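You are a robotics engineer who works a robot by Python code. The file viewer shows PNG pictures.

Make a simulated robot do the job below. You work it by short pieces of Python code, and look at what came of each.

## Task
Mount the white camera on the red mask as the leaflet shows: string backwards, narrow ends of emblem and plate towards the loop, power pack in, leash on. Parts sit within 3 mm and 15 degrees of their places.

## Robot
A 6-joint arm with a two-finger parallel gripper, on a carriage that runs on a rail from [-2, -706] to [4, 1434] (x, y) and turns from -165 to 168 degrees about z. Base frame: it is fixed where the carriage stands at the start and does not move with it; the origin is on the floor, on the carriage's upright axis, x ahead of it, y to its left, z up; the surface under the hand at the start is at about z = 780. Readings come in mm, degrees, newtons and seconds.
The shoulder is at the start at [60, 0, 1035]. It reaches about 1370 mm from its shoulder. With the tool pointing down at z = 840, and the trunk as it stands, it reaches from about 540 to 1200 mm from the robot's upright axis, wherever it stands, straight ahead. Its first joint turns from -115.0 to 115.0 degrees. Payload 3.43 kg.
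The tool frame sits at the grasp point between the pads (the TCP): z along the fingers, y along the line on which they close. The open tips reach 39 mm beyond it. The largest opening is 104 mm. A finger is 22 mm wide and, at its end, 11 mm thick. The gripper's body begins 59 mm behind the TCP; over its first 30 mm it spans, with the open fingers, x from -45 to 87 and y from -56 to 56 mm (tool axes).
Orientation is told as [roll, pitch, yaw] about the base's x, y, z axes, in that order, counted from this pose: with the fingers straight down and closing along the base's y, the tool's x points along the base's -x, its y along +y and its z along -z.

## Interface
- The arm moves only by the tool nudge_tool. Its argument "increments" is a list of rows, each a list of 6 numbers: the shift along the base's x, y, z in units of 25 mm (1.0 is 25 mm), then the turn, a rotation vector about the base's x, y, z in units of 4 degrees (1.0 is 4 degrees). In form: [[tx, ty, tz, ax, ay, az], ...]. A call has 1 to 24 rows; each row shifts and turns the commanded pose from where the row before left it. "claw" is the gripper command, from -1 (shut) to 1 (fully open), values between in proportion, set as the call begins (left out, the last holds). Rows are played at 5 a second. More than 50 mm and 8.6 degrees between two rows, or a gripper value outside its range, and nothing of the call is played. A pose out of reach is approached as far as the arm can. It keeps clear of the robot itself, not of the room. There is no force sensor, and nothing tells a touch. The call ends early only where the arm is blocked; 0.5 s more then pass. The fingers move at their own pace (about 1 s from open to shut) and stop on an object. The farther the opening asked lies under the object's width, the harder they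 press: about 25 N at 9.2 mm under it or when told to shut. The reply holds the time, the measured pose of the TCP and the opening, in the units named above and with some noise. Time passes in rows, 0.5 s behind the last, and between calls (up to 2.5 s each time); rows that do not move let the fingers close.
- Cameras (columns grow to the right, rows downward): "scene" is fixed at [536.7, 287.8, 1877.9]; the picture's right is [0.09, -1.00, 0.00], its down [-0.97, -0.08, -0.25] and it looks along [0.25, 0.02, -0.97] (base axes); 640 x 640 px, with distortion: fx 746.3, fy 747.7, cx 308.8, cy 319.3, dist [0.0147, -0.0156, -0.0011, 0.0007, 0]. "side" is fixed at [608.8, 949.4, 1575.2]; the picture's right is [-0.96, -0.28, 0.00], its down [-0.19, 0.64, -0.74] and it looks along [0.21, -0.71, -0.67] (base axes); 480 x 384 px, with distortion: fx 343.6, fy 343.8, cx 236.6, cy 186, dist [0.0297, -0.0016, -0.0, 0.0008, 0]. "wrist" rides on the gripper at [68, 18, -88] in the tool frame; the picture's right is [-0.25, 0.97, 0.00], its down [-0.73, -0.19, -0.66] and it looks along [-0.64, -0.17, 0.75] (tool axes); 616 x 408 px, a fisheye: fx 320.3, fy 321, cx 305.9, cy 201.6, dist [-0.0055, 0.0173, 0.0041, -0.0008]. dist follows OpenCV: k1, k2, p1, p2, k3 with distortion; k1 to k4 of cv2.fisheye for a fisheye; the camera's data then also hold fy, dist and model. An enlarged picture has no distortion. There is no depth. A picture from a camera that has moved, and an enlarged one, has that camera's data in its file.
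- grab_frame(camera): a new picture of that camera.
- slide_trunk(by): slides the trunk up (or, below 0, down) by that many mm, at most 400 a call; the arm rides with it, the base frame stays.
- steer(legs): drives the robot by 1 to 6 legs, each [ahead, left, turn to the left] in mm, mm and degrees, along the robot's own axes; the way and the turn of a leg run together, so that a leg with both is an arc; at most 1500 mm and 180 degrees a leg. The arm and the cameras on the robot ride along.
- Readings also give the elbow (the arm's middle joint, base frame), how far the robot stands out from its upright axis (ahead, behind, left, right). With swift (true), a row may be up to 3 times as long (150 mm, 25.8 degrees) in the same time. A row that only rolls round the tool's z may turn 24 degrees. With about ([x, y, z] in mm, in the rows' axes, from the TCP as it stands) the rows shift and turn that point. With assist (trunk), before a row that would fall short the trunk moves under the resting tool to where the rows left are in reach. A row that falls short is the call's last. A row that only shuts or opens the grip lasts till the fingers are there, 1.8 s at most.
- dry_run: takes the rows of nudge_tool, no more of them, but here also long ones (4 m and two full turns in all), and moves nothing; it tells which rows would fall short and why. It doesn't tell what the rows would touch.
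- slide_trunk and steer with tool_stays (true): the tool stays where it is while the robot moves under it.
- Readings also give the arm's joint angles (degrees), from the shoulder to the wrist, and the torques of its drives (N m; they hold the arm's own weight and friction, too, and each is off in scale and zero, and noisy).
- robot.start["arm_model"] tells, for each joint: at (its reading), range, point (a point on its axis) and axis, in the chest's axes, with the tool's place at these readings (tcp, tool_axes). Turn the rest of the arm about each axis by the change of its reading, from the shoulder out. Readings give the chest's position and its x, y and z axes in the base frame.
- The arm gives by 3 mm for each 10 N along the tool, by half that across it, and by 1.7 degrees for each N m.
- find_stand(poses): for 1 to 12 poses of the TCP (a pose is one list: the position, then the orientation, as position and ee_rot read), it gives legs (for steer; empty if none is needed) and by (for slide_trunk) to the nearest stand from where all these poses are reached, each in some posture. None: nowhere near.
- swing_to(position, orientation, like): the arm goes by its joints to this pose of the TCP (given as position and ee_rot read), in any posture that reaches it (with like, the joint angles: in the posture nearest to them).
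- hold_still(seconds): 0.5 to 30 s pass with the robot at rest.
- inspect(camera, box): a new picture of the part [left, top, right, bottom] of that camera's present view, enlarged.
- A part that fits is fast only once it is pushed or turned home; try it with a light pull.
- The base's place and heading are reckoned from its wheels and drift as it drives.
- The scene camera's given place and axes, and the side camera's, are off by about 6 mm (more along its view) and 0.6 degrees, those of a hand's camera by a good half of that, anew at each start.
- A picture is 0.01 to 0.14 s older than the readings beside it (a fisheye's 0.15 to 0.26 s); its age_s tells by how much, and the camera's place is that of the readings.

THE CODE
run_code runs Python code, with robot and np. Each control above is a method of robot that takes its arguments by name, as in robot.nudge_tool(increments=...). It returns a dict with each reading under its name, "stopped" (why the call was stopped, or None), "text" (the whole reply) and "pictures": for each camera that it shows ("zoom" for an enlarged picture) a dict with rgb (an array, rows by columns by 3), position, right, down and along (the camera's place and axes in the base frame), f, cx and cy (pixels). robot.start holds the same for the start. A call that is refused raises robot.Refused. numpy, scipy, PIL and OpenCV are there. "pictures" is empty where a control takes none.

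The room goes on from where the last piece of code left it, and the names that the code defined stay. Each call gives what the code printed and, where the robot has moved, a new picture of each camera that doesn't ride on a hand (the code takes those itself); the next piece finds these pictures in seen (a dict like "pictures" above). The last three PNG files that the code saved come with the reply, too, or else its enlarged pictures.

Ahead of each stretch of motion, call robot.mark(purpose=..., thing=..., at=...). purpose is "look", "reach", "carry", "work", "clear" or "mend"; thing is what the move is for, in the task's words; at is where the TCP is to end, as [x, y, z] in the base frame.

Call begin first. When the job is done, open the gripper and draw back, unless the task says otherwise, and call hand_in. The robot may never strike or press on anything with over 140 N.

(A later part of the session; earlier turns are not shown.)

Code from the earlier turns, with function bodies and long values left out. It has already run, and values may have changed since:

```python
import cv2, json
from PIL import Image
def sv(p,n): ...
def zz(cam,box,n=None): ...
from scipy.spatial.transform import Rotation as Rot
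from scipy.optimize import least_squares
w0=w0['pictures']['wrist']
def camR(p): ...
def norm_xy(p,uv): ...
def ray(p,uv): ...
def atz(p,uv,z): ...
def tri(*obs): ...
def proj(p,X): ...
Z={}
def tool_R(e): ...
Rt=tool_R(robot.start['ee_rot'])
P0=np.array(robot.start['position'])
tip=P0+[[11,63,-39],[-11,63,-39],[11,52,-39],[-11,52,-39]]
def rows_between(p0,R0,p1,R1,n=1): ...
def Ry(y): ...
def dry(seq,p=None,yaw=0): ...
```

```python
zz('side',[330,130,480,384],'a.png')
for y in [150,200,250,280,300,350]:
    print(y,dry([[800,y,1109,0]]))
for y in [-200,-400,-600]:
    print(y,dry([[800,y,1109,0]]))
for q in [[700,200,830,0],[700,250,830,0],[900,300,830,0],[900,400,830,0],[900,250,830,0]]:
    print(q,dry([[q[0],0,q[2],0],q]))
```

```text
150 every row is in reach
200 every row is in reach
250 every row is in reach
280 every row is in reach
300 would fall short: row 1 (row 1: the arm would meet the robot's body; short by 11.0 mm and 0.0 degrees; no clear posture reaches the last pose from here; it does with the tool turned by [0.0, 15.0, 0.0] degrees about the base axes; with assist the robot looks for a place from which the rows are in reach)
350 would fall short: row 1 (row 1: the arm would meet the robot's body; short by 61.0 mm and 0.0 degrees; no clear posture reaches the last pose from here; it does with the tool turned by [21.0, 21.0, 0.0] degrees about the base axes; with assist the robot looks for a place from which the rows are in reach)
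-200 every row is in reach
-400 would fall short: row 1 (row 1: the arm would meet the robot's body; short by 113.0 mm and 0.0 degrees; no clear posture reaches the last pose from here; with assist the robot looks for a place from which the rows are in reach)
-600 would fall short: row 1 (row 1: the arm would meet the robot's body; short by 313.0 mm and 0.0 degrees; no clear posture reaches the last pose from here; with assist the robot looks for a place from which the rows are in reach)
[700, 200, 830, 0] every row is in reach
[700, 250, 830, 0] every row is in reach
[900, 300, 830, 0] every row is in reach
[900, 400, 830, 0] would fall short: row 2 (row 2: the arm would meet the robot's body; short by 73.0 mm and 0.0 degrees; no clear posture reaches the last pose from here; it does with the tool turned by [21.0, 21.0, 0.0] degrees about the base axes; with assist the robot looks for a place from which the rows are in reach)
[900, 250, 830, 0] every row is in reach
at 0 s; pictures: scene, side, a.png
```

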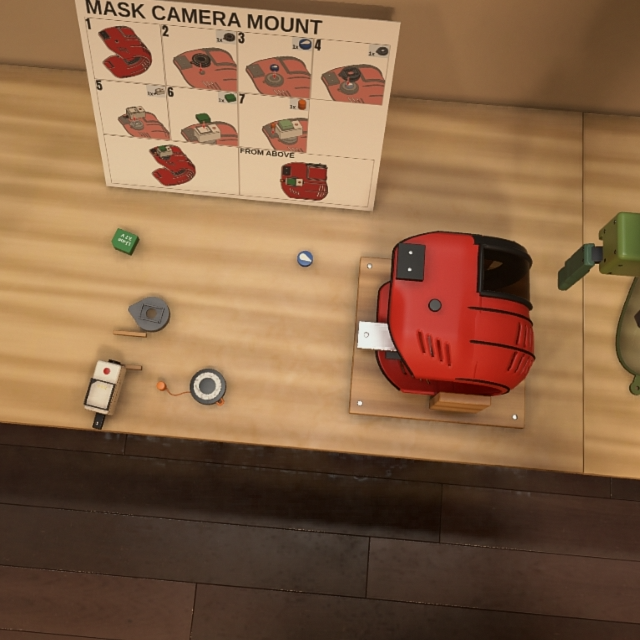

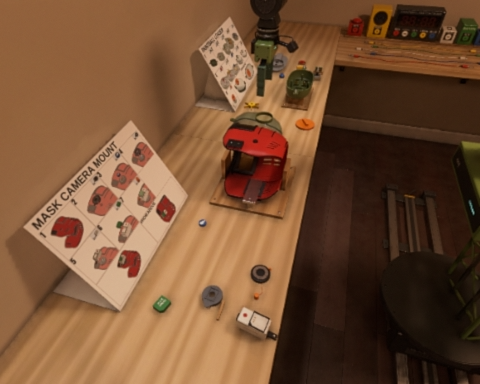

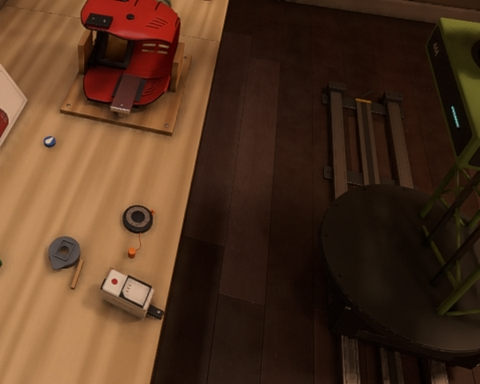

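```python
LOG=[]
def rec(r,show=True):
    global last
    last=r
    LOG.append({k:v for k,v in r.items() if k not in('pictures','text')})
    if show: print('t',r['clock'],'pos',r['position'],'rot',r['ee_rot'],'w',r['gripper_width'],'stop',r['stopped'],'\n  q',r['joint angles'],'tq',r['joint torques'])
    return r
W={}
def wpic(name,fn=None):
    p=robot.grab_frame(camera='wrist')['pictures']['wrist']; W[name]=p
    if fn: sv(p,fn)
    return p
robot.mark(purpose='reach',thing='base ring with string loop',at=[700,430,823])
r=rec(robot.steer(legs=[[0,0,25]])); print(r['text'])
p=wpic('w1','a.png'); print(p['position'],p['along'])
```

```text
t 1.7 pos [754.3, 301.5, 1108.2] rot [-0.1, 0.0, 24.9] w 104.1 stop None 
  q [3.5, 30.2, 0.0, 103.6, -0.1, 46.2, -3.4] tq [1.39, -49.92, 1.18, -11.46, 0.12, -0.04, -0.45]
clock: 1.7
position: [754.3, 301.5, 1108.2]
ee_rot: [-0.1, 0.0, 24.9]
gripper_width: 104.1
joint angles: [3.5, 30.2, 0.0, 103.6, -0.1, 46.2, -3.4]
joint torques: [1.39, -49.92, 1.18, -11.46, 0.12, -0.04, -0.45]
elbow: [414.7, 165.9, 1607.0]
trunk travel left (down, up): [-650.0, 340.0]
robot x, y, heading: [-0.2, 2.1, 24.9]
stands out: [871.0, 520.0, 1564.0, 904.0]
chest position: [-0.4, 0.4, 1035.5]
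chest axes: [[0.9065, 0.4222, 0.0], [-0.4222, 0.9065, 0.0], [0.0, 0.0, 1.0]]
[ 683.   288.6 1195.3] [ 0.65  0.12 -0.75]
at 2 s; pictures: scene, side, a.png
```

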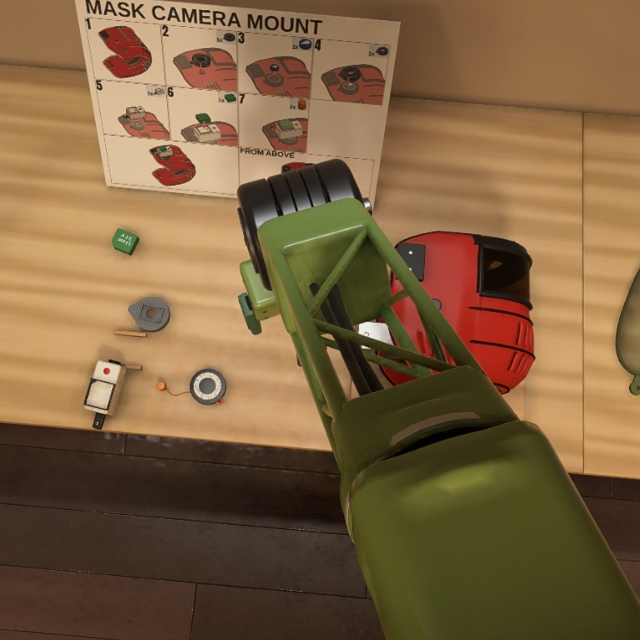

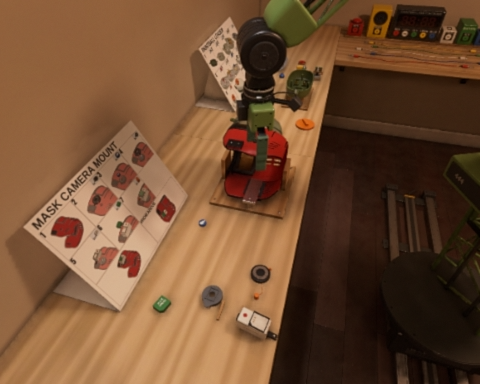

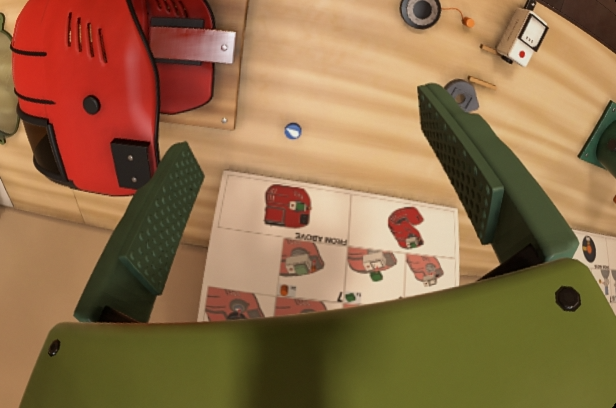

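```python
Z['w1_mask']=zz('wrist',[70,80,170,200],'a.png'); Z['w1_base']=zz('wrist',[195,30,315,150],'b.png'); Z['w1_parts']=zz('wrist',[395,0,555,110],'c.png')
Z['w1_ring']=zz('wrist',[390,0,480,50]); Z['w1_cam']=zz('wrist',[475,0,555,75]);
Z['s1_emb']=None
Z['s_pack']=zz('scene',[95,210,155,270]); Z['d_far']=zz('side',[140,200,220,320])
Z['d1_hand']=zz('side',[235,90,305,180]); Z['s1_hand']=zz('scene',[225,250,315,340])
```

```text
at 2 s; pictures: a.png, b.png, c.png
```

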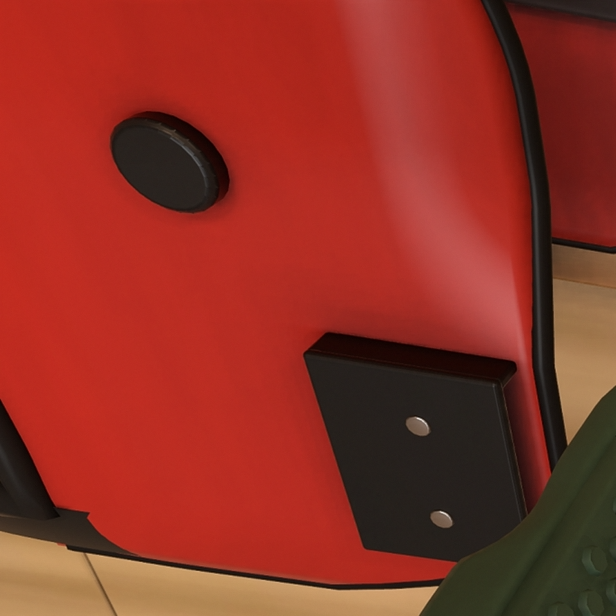

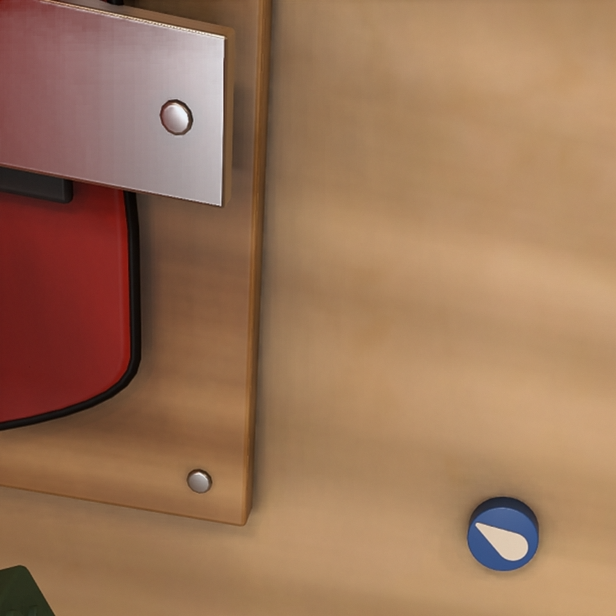

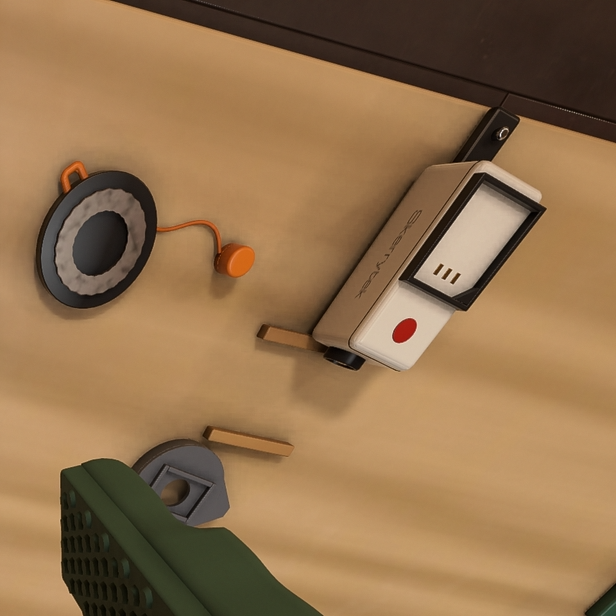

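```python
OBS=[]
def ob(k,**kw):
    for n,uv in kw.items(): OBS.append((k,n,np.array(uv,float)))
ob('s_mask',stud=(291,261.5),r1=(220,108),r2=(217,158),FL=(100,148),NL=(72,547),NR=(524,587),clamp=(91,348))
ob('d_mask',stud=(241,107),r1=(157,113),r2=(182,117),FL=(99,310),NL=(324,357),NR=(366,202),clamp=(221,311))
ob('s_cam',btn=(298,198),pin=(236,532),g2=(268,299))
ob('d_parts',btn=(221,251),pin=(332,326),ring=(280,86),cap=(264,172))
ob('s_ring',ring=(399,326),cap=(101,323))
ob('w0_a',stud=(283,439),r1=(308.5,572),r2=(333,525))
ob('w1_mask',stud=(161,165),r2=(417.5,426),r1=(441.5,519))
ob('w1_base',clamp=(176,117),FL=(199.5,481),emb=(502.5,538))
ob('w1_parts',ring=(100,243),cap=(239,261),btn=(404.5,330),pin=(503.5,133),g2=(447,274))
ob('d_far',emb=(312,72))
ob('d_cam',btn=(170,141),pin=(373.5,281),g2=(235,172.5))
# nominal tool<->wrist camera
TC_p=np.array([68.3,18.3,-87.2]); TC_R=tool_R([0,0,0]).T@camR(w0)
def tool_of(p):
    R=camR(p)@TC_R.T; return np.array(p['position'])-R@TC_p,R
CAL={'s':np.zeros(6),'d':np.zeros(6),'w':np.zeros(6)}
def corr(p,kind,cal=None,extra=None):
    c=(cal or CAL)[kind]; R=camR(p); q=dict(p); pos=np.array(p['position'],float)
    pos=pos+R@c[:3]; R=R@Rot.from_rotvec(np.radians(c[3:])).as_matrix()
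    if extra is not None:
        pos=pos+extra[:3]; R=Rot.from_rotvec(np.radians(extra[3:])).as_matrix()@R
    q['position']=pos; q['right'],q['down'],q['along']=R.T; return q
TOBS=[]  # (picture, wrist key for the pose, tool point, uv, sigma mm)
PT={}
def stop_of(k): return k.split('_')[0]
def BA(verbose=True):
    global EX
    names=sorted({n for _,n,_ in OBS}); stops=sorted({stop_of(k) for k,_,_ in OBS if k[0]=='w'})
    for n in names:
        if n not in PT: PT[n]=tri(*[(corr(Z[k],k[0]),uv) for k,m,uv in OBS if m==n])[0]
    pre={k:(camR(Z[k]),np.array(Z[k]['position'],float)) for k in {o[0] for o in OBS}|{o[0] for o in TOBS}}
    nx=[norm_xy(Z[k],uv)[0] for k,n,uv in OBS]; tx=[norm_xy(Z[o[0]],o[3])[0] for o in TOBS]
    tp=[(lambda t:t[0]+t[1]@np.array(o[2],float))(tool_of(Z[o[1]])) for o in TOBS]
    def unpack(x):
        cal={'s':x[:6],'d':x[6:12],'w':x[12:18]}; ex={s:x[18+6*i:24+6*i] for i,s in enumerate(stops)}
        return cal,ex,x[18+6*len(stops):].reshape(-1,3)
    def f(x,det=False):
        cal,ex,X=unpack(x); cams={}
        Rc={k:Rot.from_rotvec(np.radians(c[3:])).as_matrix() for k,c in cal.items()}; Re={s:Rot.from_rotvec(np.radians(e[3:])).as_matrix() for s,e in ex.items()}
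        for k,(R,o) in pre.items():
            o2=o+R@cal[k[0]][:3]; R2=R@Rc[k[0]]; cams[k,0]=(R2,o2)
            if k[0]=='w' and stop_of(k) in ex: o2=o2+ex[stop_of(k)][:3]; R2=Re[stop_of(k)]@R2
            cams[k]=(R2,o2)
        res=[];mm=[]
        for (k,n,uv),q in zip(OBS,nx):
            R,o=cams[k]; c=R.T@(X[names.index(n)]-o); e=c[:2]/c[2]-q
            sig=1.2/Z[k]['f']*(1+0.0); res+=list(e/sig); mm.append(np.linalg.norm(e)*c[2])
        for o_,q,P in zip(TOBS,tx,tp):
            R,o=cams[o_[0],0]; c=R.T@(P-o); e=(c[:2]/c[2]-q)*c[2]; res+=list(e/o_[4]); mm.append(np.linalg.norm(e))
        for k in 'sd': res+=list(cal[k]/[5,5,9,.6,.6,.6])
        res+=list(cal['w']/[3,3,4,.4,.4,.4])
        for s,e in ex.items(): res+=list(e/([2,2,.5,.05,.05,.3] if s=='w0' else [.3,.3,.3,.05,.05,.05]))
        return mm if det else np.array(res)
    x0=np.r_[CAL['s'],CAL['d'],CAL['w'],np.zeros(6*len(stops)),np.concatenate([PT[n] for n in names])]
    s=least_squares(f,x0,loss='soft_l1',f_scale=2)
    cal,EX,X=unpack(s.x); CAL.update({k:v.copy() for k,v in cal.items()})
    sd=np.sqrt(np.diag(np.linalg.inv(s.jac.T@s.jac))); sX=sd[18+6*len(stops):].reshape(-1,3)
    for n,x in zip(names,X): PT[n]=x
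    if verbose:
        print('cost',round(s.cost,1),'n',len(s.fun)-len(x0)); 
        for k in CAL: print(k,CAL[k])
        print('sd w',sd[12:18])
        for s_,e in EX.items(): print(s_,e)
        for n,x,e in zip(names,X,sX): print(n,x,e)
        mm=f(s.x,True); print([(o[0],o[1] if i<len(OBS) else o[2],round(m,1)) for i,(o,m) in enumerate(zip(OBS+TOBS,mm)) if m>0.7])
BA()
def crop(p,c,h,s=4):
    x,y=int(c[0]),int(c[1]); im=np.pad(p['rgb'],((h,h),(h,h),(0,0)))[y:y+2*h,x:x+2*h]; return cv2.resize(im,None,fx=s,fy=s,interpolation=cv2.INTER_CUBIC)
Z['w1_fL']=zz('wrist',[140,125,240,225],'a.png'); Z['w1_fR']=zz('wrist',[390,65,490,165],'b.png'); sv(Z['d1_hand'],'c.png')
t,R=tool_of(W['w1'])
for k,sg in (('w1_fL',-1),('w1_fR',1)): print(proj(corr(Z[k],'w'),[t+R@np.array(v) for v in [(11,52*sg,39),(-11,52*sg,39),(11,63*sg,39)]]))
```

```text
cost 5.0 n 43
s [ 5.66  2.16 -0.   -0.18  0.46 -0.04]
d [-0.55  0.03  1.83 -0.34  0.04  0.25]
w [ 2.14  0.87  0.55  0.11 -0.24 -0.27]
sd w [2.67 2.5  3.52 0.27 0.26 0.21]
w0 [ 0.2  -0.17 -0.01 -0.   -0.   -0.03]
w1 [-0.    0.02  0.01 -0.    0.    0.  ]
FL [897.27 211.81 798.59] [4.54 3.74 5.49]
NL [688.07 212.09 797.96] [3.7  3.38 5.6 ]
NR [687.58 -13.3  796.77] [3.95 4.35 6.6 ]
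btn [698.97 576.27 826.61] [3.72 3.62 4.82]
cap [689.26 502.71 796.73] [3.7  3.47 5.08]
clamp [783.35 211.41 828.89] [3.89 3.43 5.27]
emb [903.54 310.35 790.96] [4.55 3.66 5.4 ]
g2 [676.38 579.94 824.82] [3.67 3.61 4.85]
pin [627.41 587.82 794.46] [3.67 3.66 5.13]
r1 [ 850.41  175.39 1003.63] [3.75 3.22 3.85]
r2 [ 828.46  175.44 1003.68] [3.64 3.18 3.84]
ring [694.59 435.48 794.9 ] [3.67 3.34 5.1 ]
stud [787.29 141.57 998.34] [3.49 3.14 3.87]
[]
[[325.65 135.51]
 [440.21 334.21]
 [212.43 163.1 ]]
[[135.7  214.5 ]
 [140.64 436.89]
 [268.26 182.2 ]]
at 2 s; pictures: a.png, b.png, c.png
```

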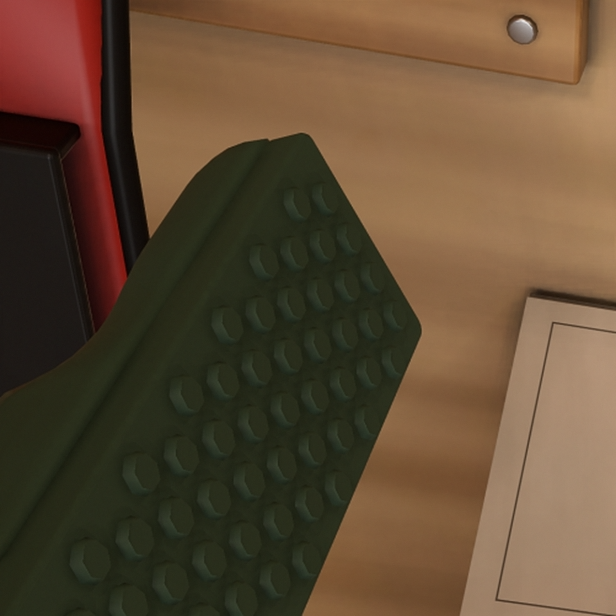

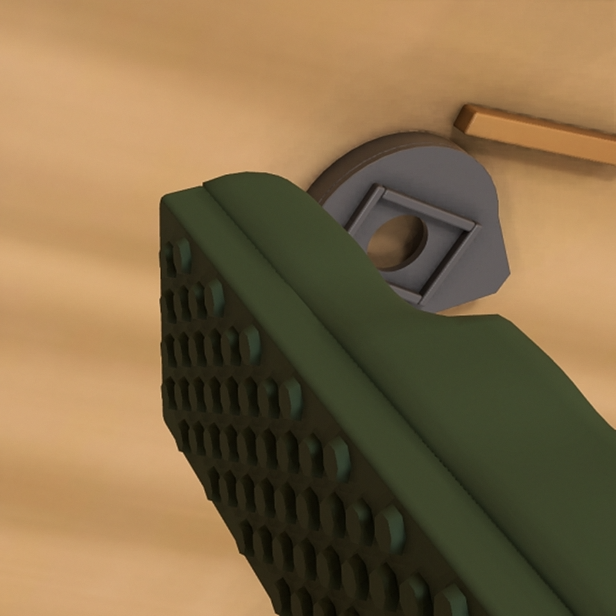

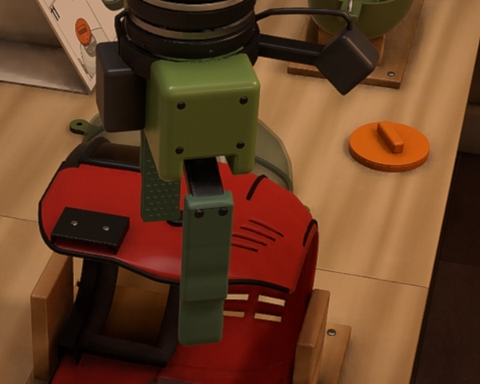

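```python
TOBS+= [('w1_fL','w1_fL',(11,-52.7,39),(308,130),0.7),('w1_fL','w1_fL',(-11,-52.7,39),(423,331),0.7),('w1_fR','w1_fR',(11,52.7,39),(160,195),0.7),('w1_fR','w1_fR',(-11,52.7,39),(162,418),0.7)]
BA()
def C(k):
    p=Z[k] if k in Z else W[k]
    return corr(p,k[0],extra=EX.get(stop_of(k)) if k[0]=='w' else None)
def ortho(p,c,half=40,ppm=8,grid=10,R=None):
    # plane through c; picture up=+x, left=+y (R: other plane axes)
    n=int(2*half*ppm); a=half-(np.arange(n)+.5)/ppm
    X,Y=np.meshgrid(a,a,indexing='ij'); R=np.eye(3) if R is None else R
    P=np.array(c,float)+X.reshape(-1,1)*R[:,0]+Y.reshape(-1,1)*R[:,1]
    uv=proj(p,P).astype(np.float32).reshape(n,n,2)
    im=cv2.remap(p['rgb'],uv[...,0],uv[...,1],cv2.INTER_CUBIC)
    if grid:
        for g in np.arange(-(half//grid)*grid,half+.1,grid):
            for h in np.arange(-(half//grid)*grid,half+.1,grid):
                cv2.drawMarker(im,(int(round((half-g)*ppm-.5)),int(round((half-h)*ppm-.5))),(0,255,255) if (g or h) else (255,0,255),cv2.MARKER_CROSS,5 if (g or h) else 13,1)
    return im
def svi(im,n): Image.fromarray(im).save(n)
svi(ortho(C('s_ring'),PT['ring']),'a.png'); svi(ortho(C('w1_ring'),PT['ring']),'b.png'); svi(ortho(C('d_ring'),PT['ring']),'c.png')
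```

```text
cost 5.8 n 51
s [ 5.83  1.66  0.65 -0.1   0.44  0.01]
d [-2.07  0.21  1.59 -0.43 -0.02  0.35]
w [ 1.89  1.09  3.49  0.05 -0.23 -0.2 ]
sd w [0.73 0.72 0.89 0.25 0.24 0.18]
w0 [ 0.13 -0.13 -0.02 -0.    0.   -0.02]
w1 [-0.01  0.02  0.01 -0.01  0.    0.  ]
FL [900.3  211.98 795.46] [2.17 1.6  3.34]
NL [690.53 212.4  794.61] [1.46 1.53 3.48]
NR [689.94 -13.72 792.85] [1.71 2.83 4.33]
btn [701.6  577.44 824.02] [1.73 2.09 2.9 ]
cap [691.87 503.76 793.94] [1.64 1.8  3.13]
clamp [786.   211.63 825.78] [1.53 1.39 3.17]
emb [906.6  310.81 788.03] [2.29 1.42 3.35]
g2 [678.97 581.14 822.21] [1.73 2.12 2.94]
pin [629.92 589.11 791.71] [1.84 2.22 3.22]
r1 [ 852.95  175.36 1001.18] [1.42 1.1  1.52]
r2 [ 830.95  175.43 1001.21] [1.31 1.08 1.51]
ring [697.17 436.37 792.02] [1.53 1.52 3.11]
stud [789.67 141.51 995.77] [1.13 1.19 1.52]
[('d_mask', 'FL', np.float64(0.7))]
at 2 s; pictures: a.png, b.png, c.png
```

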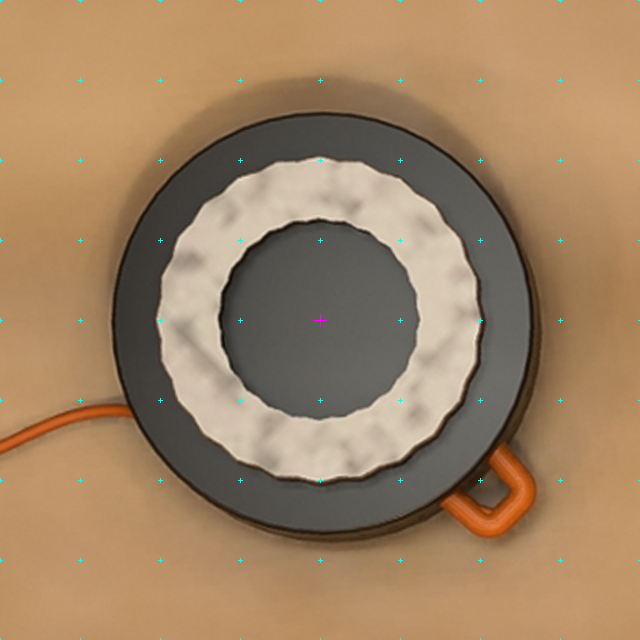

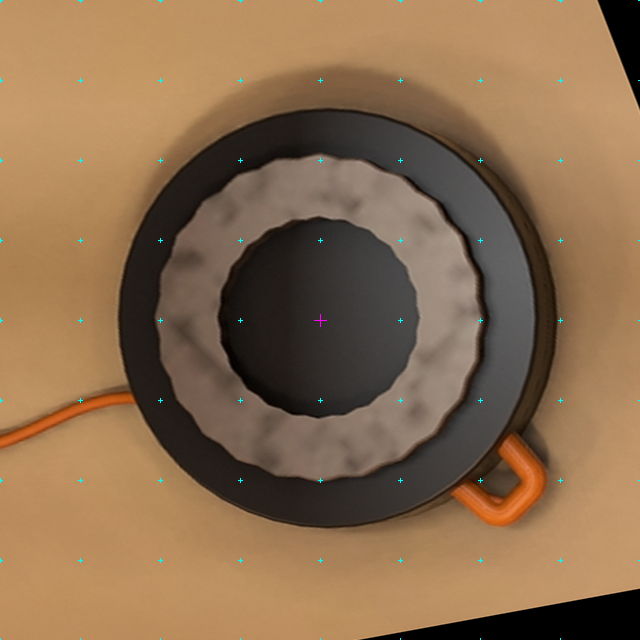

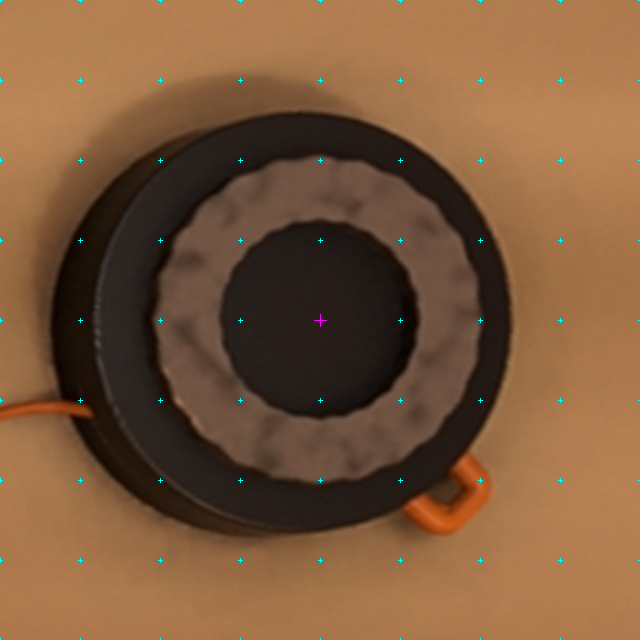

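```python
from scipy.spatial.transform import Slerp
from scipy.ndimage import gaussian_filter1d
DIFF=[]
def pose():
    p=robot.grab_frame(camera='wrist')['pictures']['wrist']; return tool_of(p)
def eul(R): return Rot.from_matrix(R@np.diag([-1.,1,-1])).as_euler('xyz',degrees=True)
def claw_of(w): return float(np.clip(w/104*2-1,-1,1))
def asR(o): return Ry(o) if np.isscalar(o) else (tool_R(o) if np.ndim(o)==1 else o)
def plan(p0,R0,wps,v=40,w=7.5,rnd=0,nmin=2):
    # wps: [(position, orientation)], v mm and w degrees a row at most; corners rounded over rnd rows
    P=[np.array(p0,float)]+[np.array(a,float) for a,_ in wps]; Rs=[R0]+[asR(b) for _,b in wps]
    rv=[Rot.from_matrix(Rs[i+1]@Rs[i].T).as_rotvec(degrees=True) for i in range(len(wps))]
    L=[max(np.linalg.norm(P[i+1]-P[i])/v,np.linalg.norm(rv[i])/w,1e-6) for i in range(len(wps))]; S=np.r_[0,np.cumsum(L)]
    n=max(nmin,int(np.ceil(S[-1]+1.3))); sp=np.ones(n)
    if n>=5: sp[0]=sp[-1]=.45; sp[1]=sp[-2]=.9
    elif n>=3: sp[0]=sp[-1]=.6
    s=np.r_[0,np.cumsum(sp)]/sp.sum()*S[-1]
    g=np.linspace(0,S[-1],400); Pg=np.array([np.interp(g,S,[p[j] for p in P]) for j in range(3)]).T
    if rnd:
        k=399; ext=np.r_[2*Pg[0]-Pg[k:0:-1],Pg,2*Pg[-1]-Pg[-2::-1]]; Pg=gaussian_filter1d(ext,rnd/S[-1]*400,axis=0)[k:k+400]
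    ps=np.array([np.interp(s,g,Pg[:,j]) for j in range(3)]).T; ps[0]=P[0]; ps[-1]=P[-1]
    Rr=Slerp(S,Rot.from_matrix(Rs))(np.clip(s,0,S[-1])).as_matrix()
    rows=[list((ps[i+1]-ps[i])/25)+list(Rot.from_matrix(Rr[i+1]@Rr[i].T).as_rotvec(degrees=True)/4) for i in range(n)]
    return [[float(x) for x in r] for r in rows],ps,Rr
CMD=list(pose())
def play(rows,width=None,show=True):
    for i in range(0,len(rows),24):
        kw={} if width is None else {'claw':claw_of(width)}
        r=robot.nudge_tool(increments=rows[i:i+24],**kw)
        for q in rows[i:i+24]:
            CMD[0]=CMD[0]+25*np.array(q[:3]); CMD[1]=Rot.from_rotvec(4*np.array(q[3:]),degrees=True).as_matrix()@CMD[1]
        rec(r,show); t,R=pose(); LOG[-1]['t']=t; LOG[-1]['R']=R; DIFF.append(np.r_[R.T@(np.array(r['position'])-t),Rot.from_matrix(R.T@tool_R(r['ee_rot'])).as_rotvec(degrees=True)])
        if show: print('  cam-pose',t,eul(R),'lag(cmd-is)',CMD[0]-t,Rot.from_matrix(CMD[1]@R.T).as_rotvec(degrees=True))
        if r['stopped']: print('STOPPED',r['text']); break
    return r
def go(wps,width=None,sync=False,check=True,**kw):
    if sync: CMD[:]=pose()
    rows,ps,Rr=plan(CMD[0],CMD[1],wps,**kw)
    if check:
        d=robot.dry_run(increments=rows[:24])['text']
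        if 'every row' not in d: raise Exception(d)
    print(len(rows),'rows'); return play(rows,width)
print(CMD[0],eul(CMD[1]))
go([([697,436,885],44)],width=74)
wpic('w2','a.png')
```

```text
[ 752.75  300.85 1108.19] [-0.   -0.07 24.94]
8 rows
t 4.2 pos [697.8, 436.5, 884.7] rot [-0.3, 0.0, 43.8] w 73.8 stop None 
  q [-7.6, 44.8, 0.0, 109.0, -0.8, 26.1, -10.5] tq [2.29, -59.07, 0.69, -7.53, 0.04, -0.19, -0.57]
  cam-pose [699.11 436.85 885.57] [-0.43 -0.11 43.84] lag(cmd-is) [-2.11 -0.85 -0.57] [0.24 0.38 0.16]
at 4 s; pictures: scene, side, a.png
```

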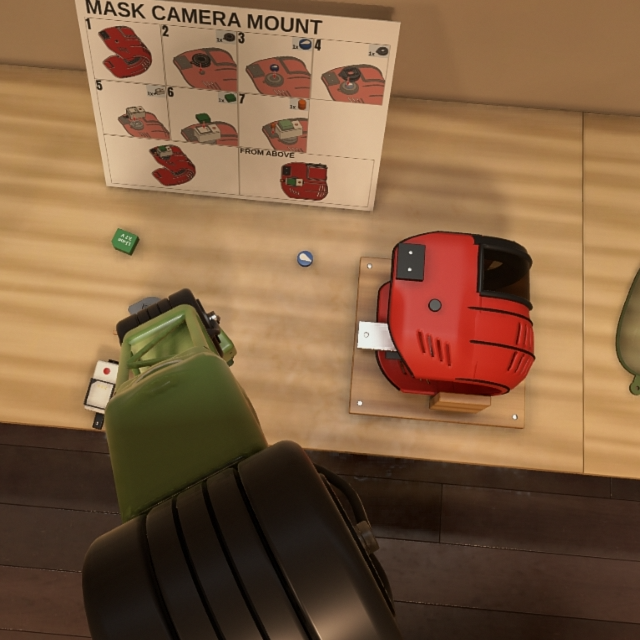

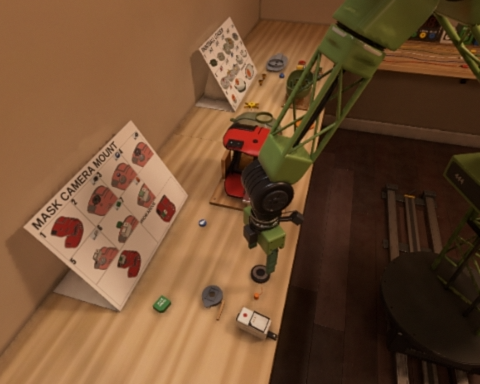

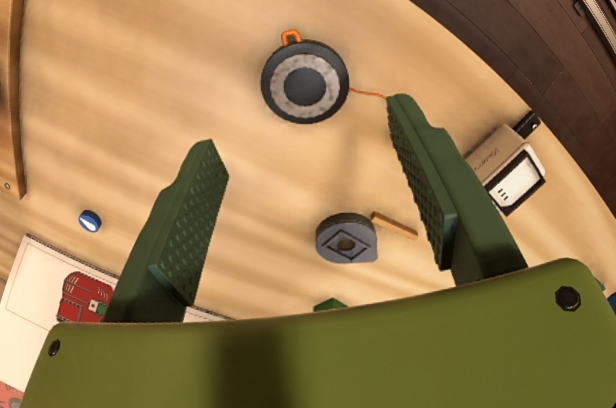

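```python
t,R=pose(); print(t,eul(R),DIFF)
def wz(name,X,half=50,fn=None,cam='wrist'):
    p=corr(robot.grab_frame(camera=cam)['pictures'][cam],{'wrist':'w','scene':'s','side':'d'}[cam]); u,v=proj(p,X)[0]; H,Wd=p['rgb'].shape[:2]
    box=[int(max(0,u-half)),int(max(0,v-half)),int(min(Wd,u+half)),int(min(H,v+half))]
    Z[name]=zz(cam,box,fn); return Z[name]
def show(k,names=None,fn=None):
    p=C(k); 
    for n in (names or PT):
        uv=proj(p,PT[n])[0]
        if 0<=uv[0]<p['rgb'].shape[1] and 0<=uv[1]<p['rgb'].shape[0] and (PT[n]-p['position'])@p['along']>0: print(k,n,uv.round(1))
wz('w2_ring',PT['ring'],55,'a.png'); wz('w2_cam',PT['g2'],55,'b.png'); Z['w2_emb']=zz('wrist',[0,160,110,260],'c.png'); wz('w2_plate',[798,531,795],50)
for k in ['w2_ring','w2_cam','w2_emb']: show(k)
```

```text
[699.11 436.85 885.57] [-0.43 -0.11 43.84] [array([ 1.19,  0.66,  0.86, -0.13,  0.11,  0.04])]
w2_ring ring [309.9 337.3]
w2_cam btn [141.6 399.3]
w2_cam g2 [265.8 314.3]
w2_cam pin [469.3  13.6]
w2_emb FL [ 67.1 207.3]
w2_emb emb [522.7 338.3]
at 4 s; pictures: a.png, b.png, c.png
```

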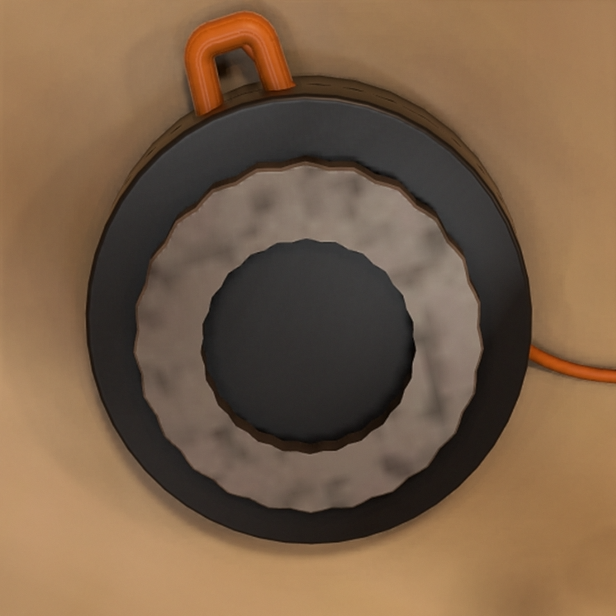

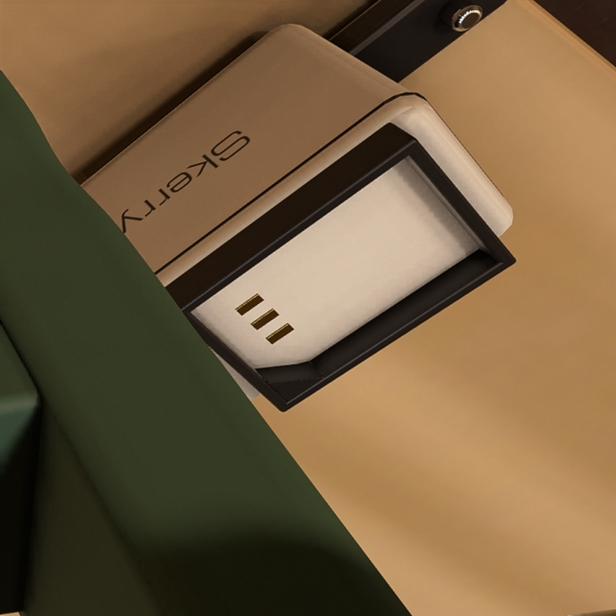

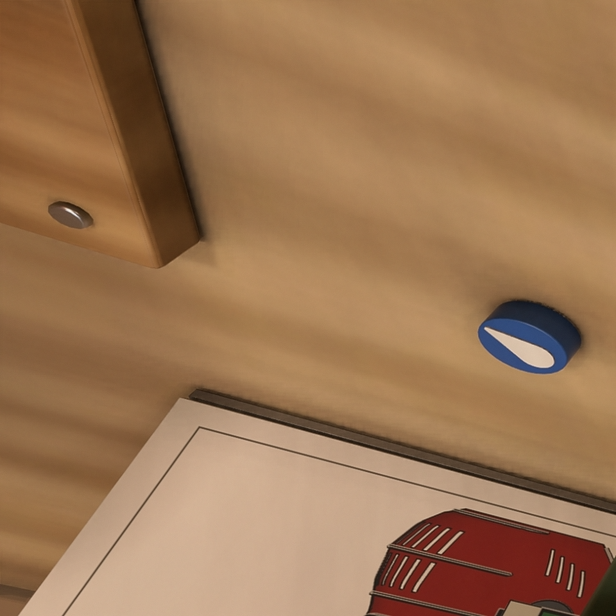

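```python
def fitcircle(p,c,r,win=1.5,ang=(0,360),R=None,sign=0,ch=None,it=2,fixr=False):
    c=np.array(c,float).copy(); R=np.eye(3) if R is None else R
    img=cv2.GaussianBlur(p['rgb'].astype(np.float32),(0,0),0.8)
    if ch is not None: img=(img@np.array(ch,np.float32))[...,None]
    for _ in range(it):
        th=np.radians(np.linspace(*ang,120,endpoint=False)); rr=r+np.arange(-win,win+.01,.05)
        D=np.cos(th)[:,None]*R[:,0]+np.sin(th)[:,None]*R[:,1]
        P=c+D[:,None,:]*rr[None,:,None]; uv=proj(p,P.reshape(-1,3)).astype(np.float32).reshape(len(th),len(rr),2)
        s=cv2.remap(img,uv[...,0],uv[...,1],cv2.INTER_LINEAR).reshape(len(th),len(rr),-1)
        g=np.gradient(gaussian_filter1d(s,2,axis=1),axis=1); m=np.linalg.norm(g,axis=2) if not sign else sign*g.sum(2)
        e=rr[m.argmax(1)]; xy=np.c_[e*np.cos(th),e*np.sin(th)]
        s=least_squares(lambda x:np.r_[np.linalg.norm(xy-x[:2],axis=1)-x[2],(x[2]-r)*(100 if fixr else 0)],[0,0,r],loss='cauchy',f_scale=.15)
        c=c+s.x[0]*R[:,0]+s.x[1]*R[:,1]; r=s.x[2]; win=min(win,1.0)
    return c,r,float(np.median(np.abs(s.fun)))
def setob(k,n,uv):
    OBS[:]=[o for o in OBS if not(o[0]==k and o[1]==n)]; OBS.append((k,n,np.array(uv,float)))
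ob('w2_cam',g2=(265,319),pin=(468,18)); ob('w2_emb',FL=(69,214),emb=(523,345)); ob('w2_ring',ring=(308.5,348))
BA(False)
for k in ['s_ring','w1_ring','w2_ring','d_ring']:
    c,r,e=fitcircle(C(k),PT['ring'],12.4,sign=1); print(k,c,r,e); setob(k,'ring',proj(C(k),c)[0])
OBS[:]=[o for o in OBS if not(o[1]=='ring' and o[0] in('w1_parts','d_parts'))]
BA()
for k in ['s_ring','w1_ring','w2_ring','d_ring']:
    print(k,fitcircle(C(k),PT['ring']-[0,0,2.5],26,win=1))
svi(ortho(C('w2_ring'),PT['ring']),'a.png'); sv(Z['w2_plate'],'b.png')
```

```text
s_ring [698.02 436.94 793.07] 12.475192084631459 0.05379957028962323
w1_ring [698.3  436.98 793.07] 12.47067993167941 0.056598053916276925
w2_ring [698.35 436.85 793.07] 12.485963584597105 0.096696703172519
d_ring [698.01 437.07 793.07] 12.392422083415303 0.05813362215176454
cost 7.8 n 61
s [7.55 3.72 1.97 0.05 0.33 0.06]
d [-1.26 -0.33  3.16 -0.45 -0.09  0.46]
w [ 1.84  0.78  3.4  -0.08 -0.22 -0.08]
sd w [0.51 0.54 0.88 0.15 0.16 0.13]
w0 [-0.26 -0.17 -0.04 -0.    0.    0.02]
w1 [ 0.05  0.06  0.05 -0.01 -0.01  0.04]
w2 [-0.04 -0.04 -0.03  0.    0.01 -0.04]
FL [900.73 212.6  796.15] [1.2  0.9  1.36]
NL [691.3  213.12 795.21] [1.08 0.93 2.35]
NR [690.6  -12.46 793.24] [1.57 1.69 3.23]
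btn [702.42 577.43 825.23] [0.79 0.83 1.27]
cap [692.74 503.93 795.13] [0.72 0.77 1.54]
clamp [786.41 212.29 826.37] [1.09 0.78 2.24]
emb [906.8  311.43 789.66] [1.11 0.91 1.36]
g2 [679.81 581.13 823.3 ] [0.76 0.84 1.14]
pin [630.91 589.13 792.83] [0.77 0.88 1.21]
r1 [ 853.01  175.56 1001.31] [1.15 0.78 1.27]
r2 [ 831.02  175.64 1001.29] [1.08 0.75 1.26]
ring [698.23 436.81 793.27] [0.66 0.58 1.24]
stud [789.74 141.79 995.71] [1.   0.82 1.29]
[('d_mask', 'FL', np.float64(0.9)), ('d_parts', 'pin', np.float64(0.7))]
s_ring (array([698.08, 436.92, 790.77]), np.float64(26.204672675501595), 0.06595978546384273)
w1_ring (array([698.22, 436.8 , 790.77]), np.float64(26.184083041382028), 0.05530572400143896)
w2_ring (array([698.01, 436.7 , 790.77]), np.float64(26.240350561227697), 0.03402901482475684)
d_ring (array([697.99, 437.42, 790.77]), np.float64(26.215969927237964), 0.09115980666778967)
at 4 s; pictures: a.png, b.png
```

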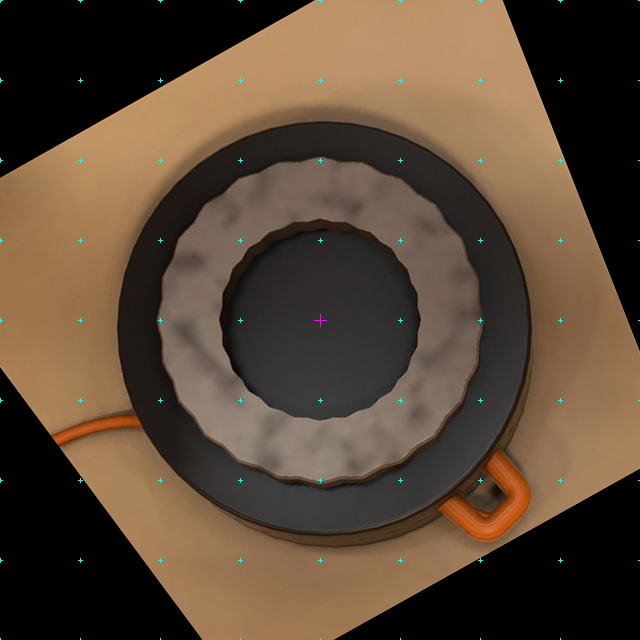

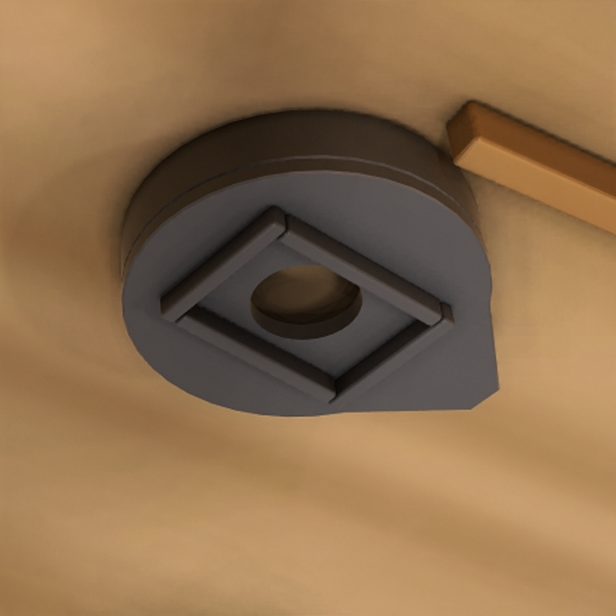

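```python
for z in [780,781,782,783,784]:
    print(z,fitcircle(C('d_ring'),[698.1,437.2,z],26.2,win=1,ang=(50,150),fixr=True,sign=1,it=1), fitcircle(C('w2_ring'),[698.1,436.8,z],26.2,win=1,ang=(165,210),fixr=True,sign=1,it=1))
t,R=tool_of(W['w2'])
wz('w2_fL',t+R@[0,-37,39],45,'a.png'); wz('w2_fR',t+R@[0,37,39],45,'b.png')
for k,sg in (('w2_fL',-1),('w2_fR',1)): print(proj(corr(Z[k],'w'),[t+R@np.array(v) for v in [(11,37.55*sg,39),(-11,37.55*sg,39)]]))
```

```text
780 (array([698.21, 436.33, 780.  ]), np.float64(26.199948645543493), 0.04507473439885956) (array([698.32, 437.05, 780.  ]), np.float64(26.20000269488539), 0.02166385092768408)
781 (array([698.07, 436.74, 781.  ]), np.float64(26.200010467614238), 0.030127622053427672) (array([698.15, 436.91, 781.  ]), np.float64(26.200002302861705), 0.025892090474997076)
782 (array([697.98, 437.34, 782.  ]), np.float64(26.200007820125332), 0.03643521933755167) (array([697.97, 436.77, 782.  ]), np.float64(26.200001726837847), 0.02686299372963674)
783 (array([697.88, 437.93, 783.  ]), np.float64(26.20001773050313), 0.029518276121766718) (array([697.8 , 436.61, 783.  ]), np.float64(26.199999800927404), 0.022987006491426598)
784 (array([697.92, 438.11, 784.  ]), np.float64(26.20007773025695), 0.07217950894987624) (array([697.62, 436.46, 784.  ]), np.float64(26.199998301215437), 0.020679983720416573)
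[[255.64 198.27]
 [380.9  445.77]]
[[282.21 185.19]
 [309.62 470.1 ]]
at 4 s; pictures: a.png, b.png
```

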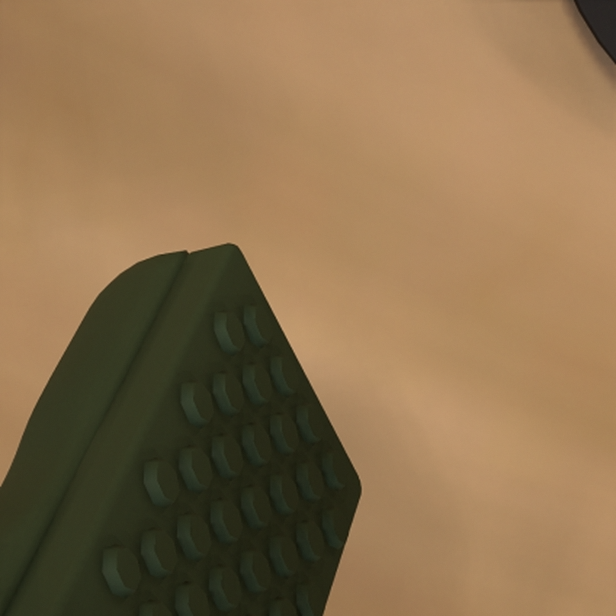

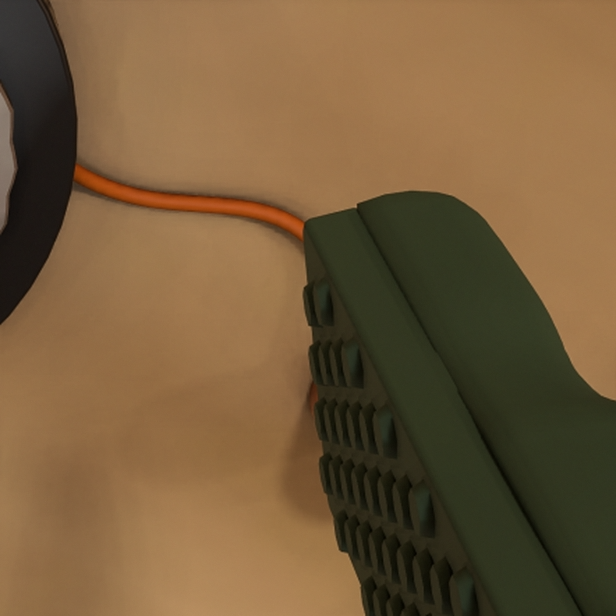

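```python
def toolray(k,uv):
    p=corr(Z[k],'w'); o,d=ray(p,uv); t,R=tool_of(Z[k]); return R.T@(o-t),R.T@d
def at_tool(k,uv,ax,val):
    o,d=toolray(k,uv); return o+d*(val-o[ax])/d[ax]
for k,uv,x in [('w1_fL',(308,130),11),('w1_fL',(423,331),-11),('w1_fR',(160,195),11),('w1_fR',(162,418),-11),('w2_fL',(236,241),11),('w2_fL',(363,490),-11),('w2_fR',(303,220),11)]:
    print(k,at_tool(k,uv,0,x),at_tool(k,uv,2,39))
wz('d2_hand',t+R@[0,0,-10],40,'a.png',cam='side')
p=C('d2_hand'); im=p['rgb'].copy()
for sx in(-11,11):
  for sy in(-48,-37,37,48):
    u,v=proj(p,t+R@[sx,sy,39])[0]; cv2.drawMarker(im,(int(u),int(v)),(255,0,255),cv2.MARKER_CROSS,5,1)
svi(cv2.resize(im,None,fx=2,fy=2,interpolation=cv2.INTER_CUBIC),'a.png')
t1,R1=tool_of(W['w1']); p=C('d1_hand'); im=p['rgb'].copy()
for sx in(-11,11):
  for sy in(-63,-52,52,63):
    u,v=proj(p,t1+R1@[sx,sy,39])[0]; cv2.drawMarker(im,(int(u),int(v)),(255,0,255),cv2.MARKER_CROSS,5,1)
svi(cv2.resize(im,None,fx=2,fy=2,interpolation=cv2.INTER_CUBIC),'b.png')
```

```text
w1_fL [ 11.   -52.41  38.53] [ 10.79 -52.68  39.  ]
w1_fL [-11.   -52.97  38.99] [-11.   -52.98  39.  ]
w1_fR [11.   52.73 38.55] [10.8  52.85 39.  ]
w1_fR [-11.    52.97  39.72] [-10.56  52.78  39.  ]
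w2_fL [ 11.   -37.52  32.98] [  8.24 -40.42  39.  ]
w2_fL [-11.   -37.92  33.38] [-14.61 -40.64  39.  ]
w2_fR [11.   37.76 33.01] [ 8.26 38.69 39.  ]
at 4 s; pictures: a.png, b.png
```

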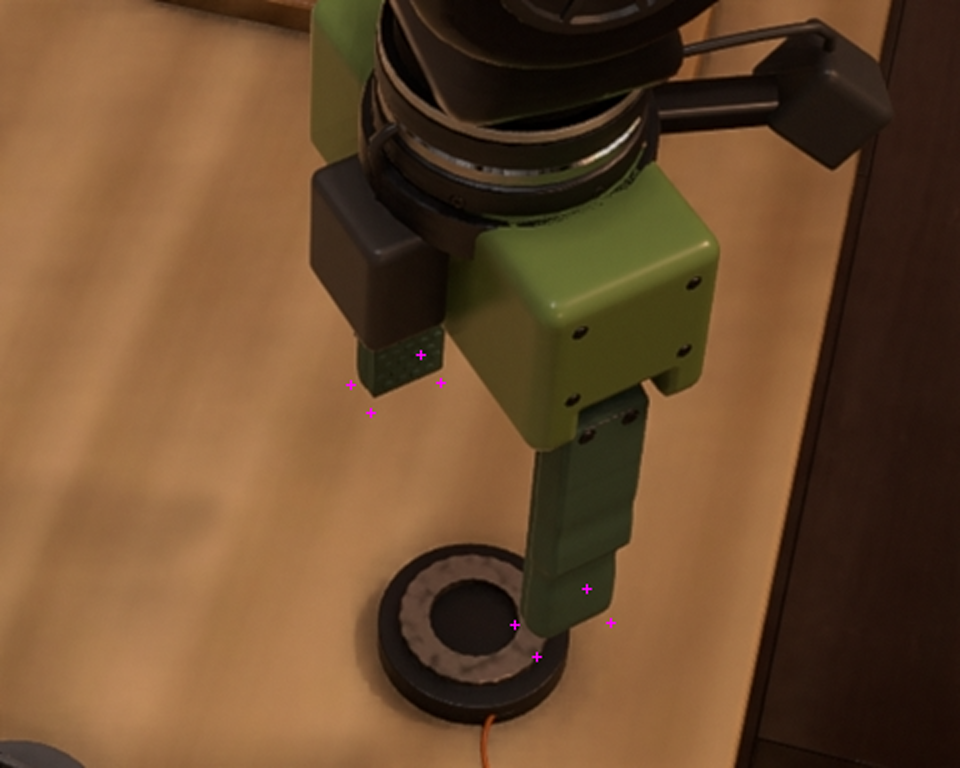

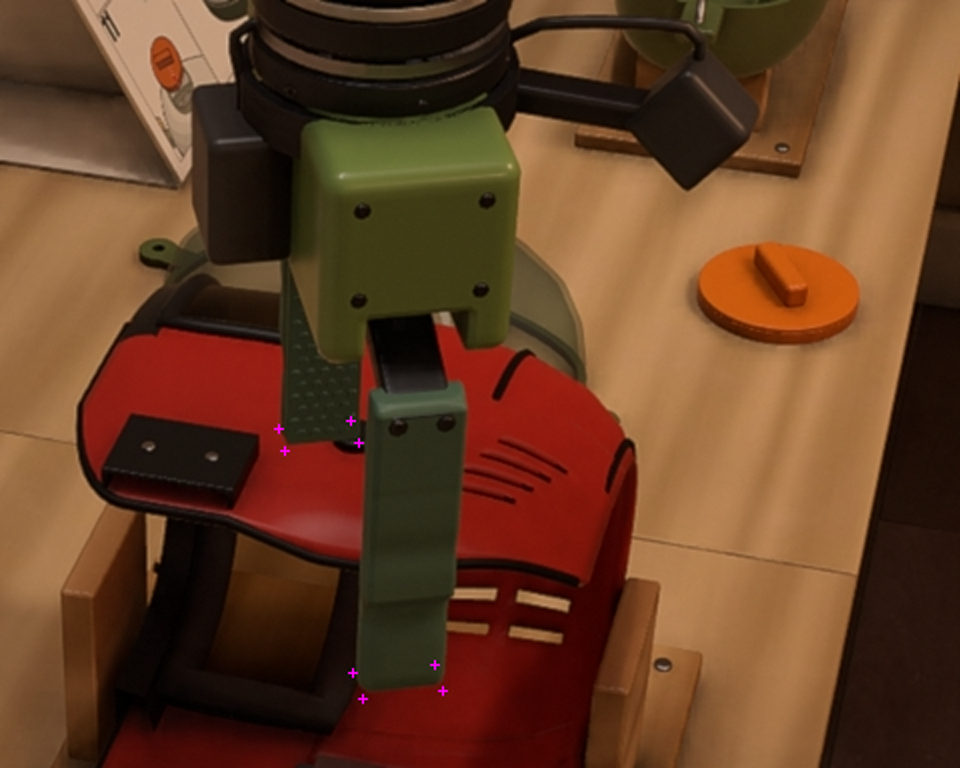

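```python
def tipz(w): return 39-(104-w)*0.19
TOBS+=[('d1_hand','w1_fL',(-11,-52.7,39),(143.5,221.5),0.7),('d2_hand','w2_fL',(-11,-37.6,33.3),(187,198.5),0.7),('d2_hand','w2_fL',(11,-37.6,33.3),(221.5,183.5),0.7),
 ('w2_fL','w2_fL',(11,-37.6,33.3),(236,241),0.7),('w2_fL','w2_fL',(-11,-37.6,33.3),(363,490),0.7),('w2_fR','w2_fR',(11,37.6,33.3),(303,220),0.7)]
BA()
for z in [780,781,782,783]:
    print(z,fitcircle(C('d_ring'),np.r_[PT['ring'][:2]+[0,.4],z],26.2,win=1,ang=(50,150),fixr=True,sign=1,it=1)[0], fitcircle(C('w2_ring'),np.r_[PT['ring'][:2],z],26.2,win=1,ang=(165,210),fixr=True,sign=1,it=1)[0])
```

```text
cost 9.2 n 73
s [8.31 3.75 2.52 0.07 0.28 0.03]
d [-1.58  1.77  4.41 -0.37 -0.11  0.42]
w [ 1.77  0.54  4.04 -0.12 -0.19 -0.08]
sd w [0.44 0.45 0.58 0.14 0.15 0.12]
w0 [-0.13 -0.45 -0.06 -0.    0.    0.  ]
w1 [ 0.05  0.1  -0.   -0.01 -0.01  0.04]
w2 [ 0.01 -0.02 -0.03  0.01  0.01 -0.04]
FL [901.19 212.87 795.49] [0.94 0.82 1.06]
NL [691.82 213.25 794.45] [0.9  0.89 2.11]
NR [691.2  -12.28 792.67] [1.38 1.65 3.03]
btn [702.7  577.64 824.64] [0.62 0.56 0.93]
cap [693.07 504.12 794.54] [0.54 0.57 1.22]
clamp [786.91 212.46 825.5 ] [0.85 0.73 2.  ]
emb [907.19 311.72 789.08] [0.88 0.8  1.08]
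g2 [680.09 581.33 822.75] [0.6  0.58 0.81]
pin [631.2  589.28 792.33] [0.62 0.62 0.87]
r1 [ 853.64  175.57 1000.36] [0.83 0.73 0.91]
r2 [ 831.61  175.65 1000.34] [0.77 0.71 0.9 ]
ring [698.59 437.01 792.62] [0.44 0.42 0.84]
stud [790.29 141.74 994.72] [0.71 0.77 0.92]
[('d_mask', 'FL', np.float64(0.8)), ('d_parts', 'pin', np.float64(0.8))]
780 [698.51 436.7  780.  ] [698.57 437.17 780.  ]
781 [698.39 437.3  781.  ] [698.39 437.02 781.  ]
782 [698.29 437.91 782.  ] [698.22 436.86 782.  ]
783 [698.38 438.28 783.  ] [698.04 436.72 783.  ]
at 4 s; pictures: none, as the robot has not moved
```

```python
robot.mark(purpose='reach',thing='base ring with string loop',at=[698.5,436.9,813.3])
go([([698.5,436.9,813.5],44)],width=62,sync=True,v=22)
wpic('w3','a.png'); wz('w3_ring',PT['ring'],100,'b.png')
print(fitcircle(C('w3_ring'),PT['ring'],12.4,sign=1))
```

```text
5 rows
t 5.6 pos [697.9, 435.5, 811.7] rot [0.4, 0.2, 44.1] w 62.3 stop None 
  q [-7.5, 50.1, 0.0, 109.5, 0.6, 20.7, -12.2] tq [2.47, -62.75, 0.27, -5.98, 0.14, -0.14, -0.37]
  cam-pose [698.31 434.63 812.32] [ 0.16  0.1  44.08] lag(cmd-is) [0.19 2.27 1.18] [-0.05 -0.19 -0.08]
(array([697.76, 437.3 , 792.62]), np.float64(12.465611522509732), 0.38705523766976846)
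at 6 s; pictures: scene, side, a.png, b.png
```

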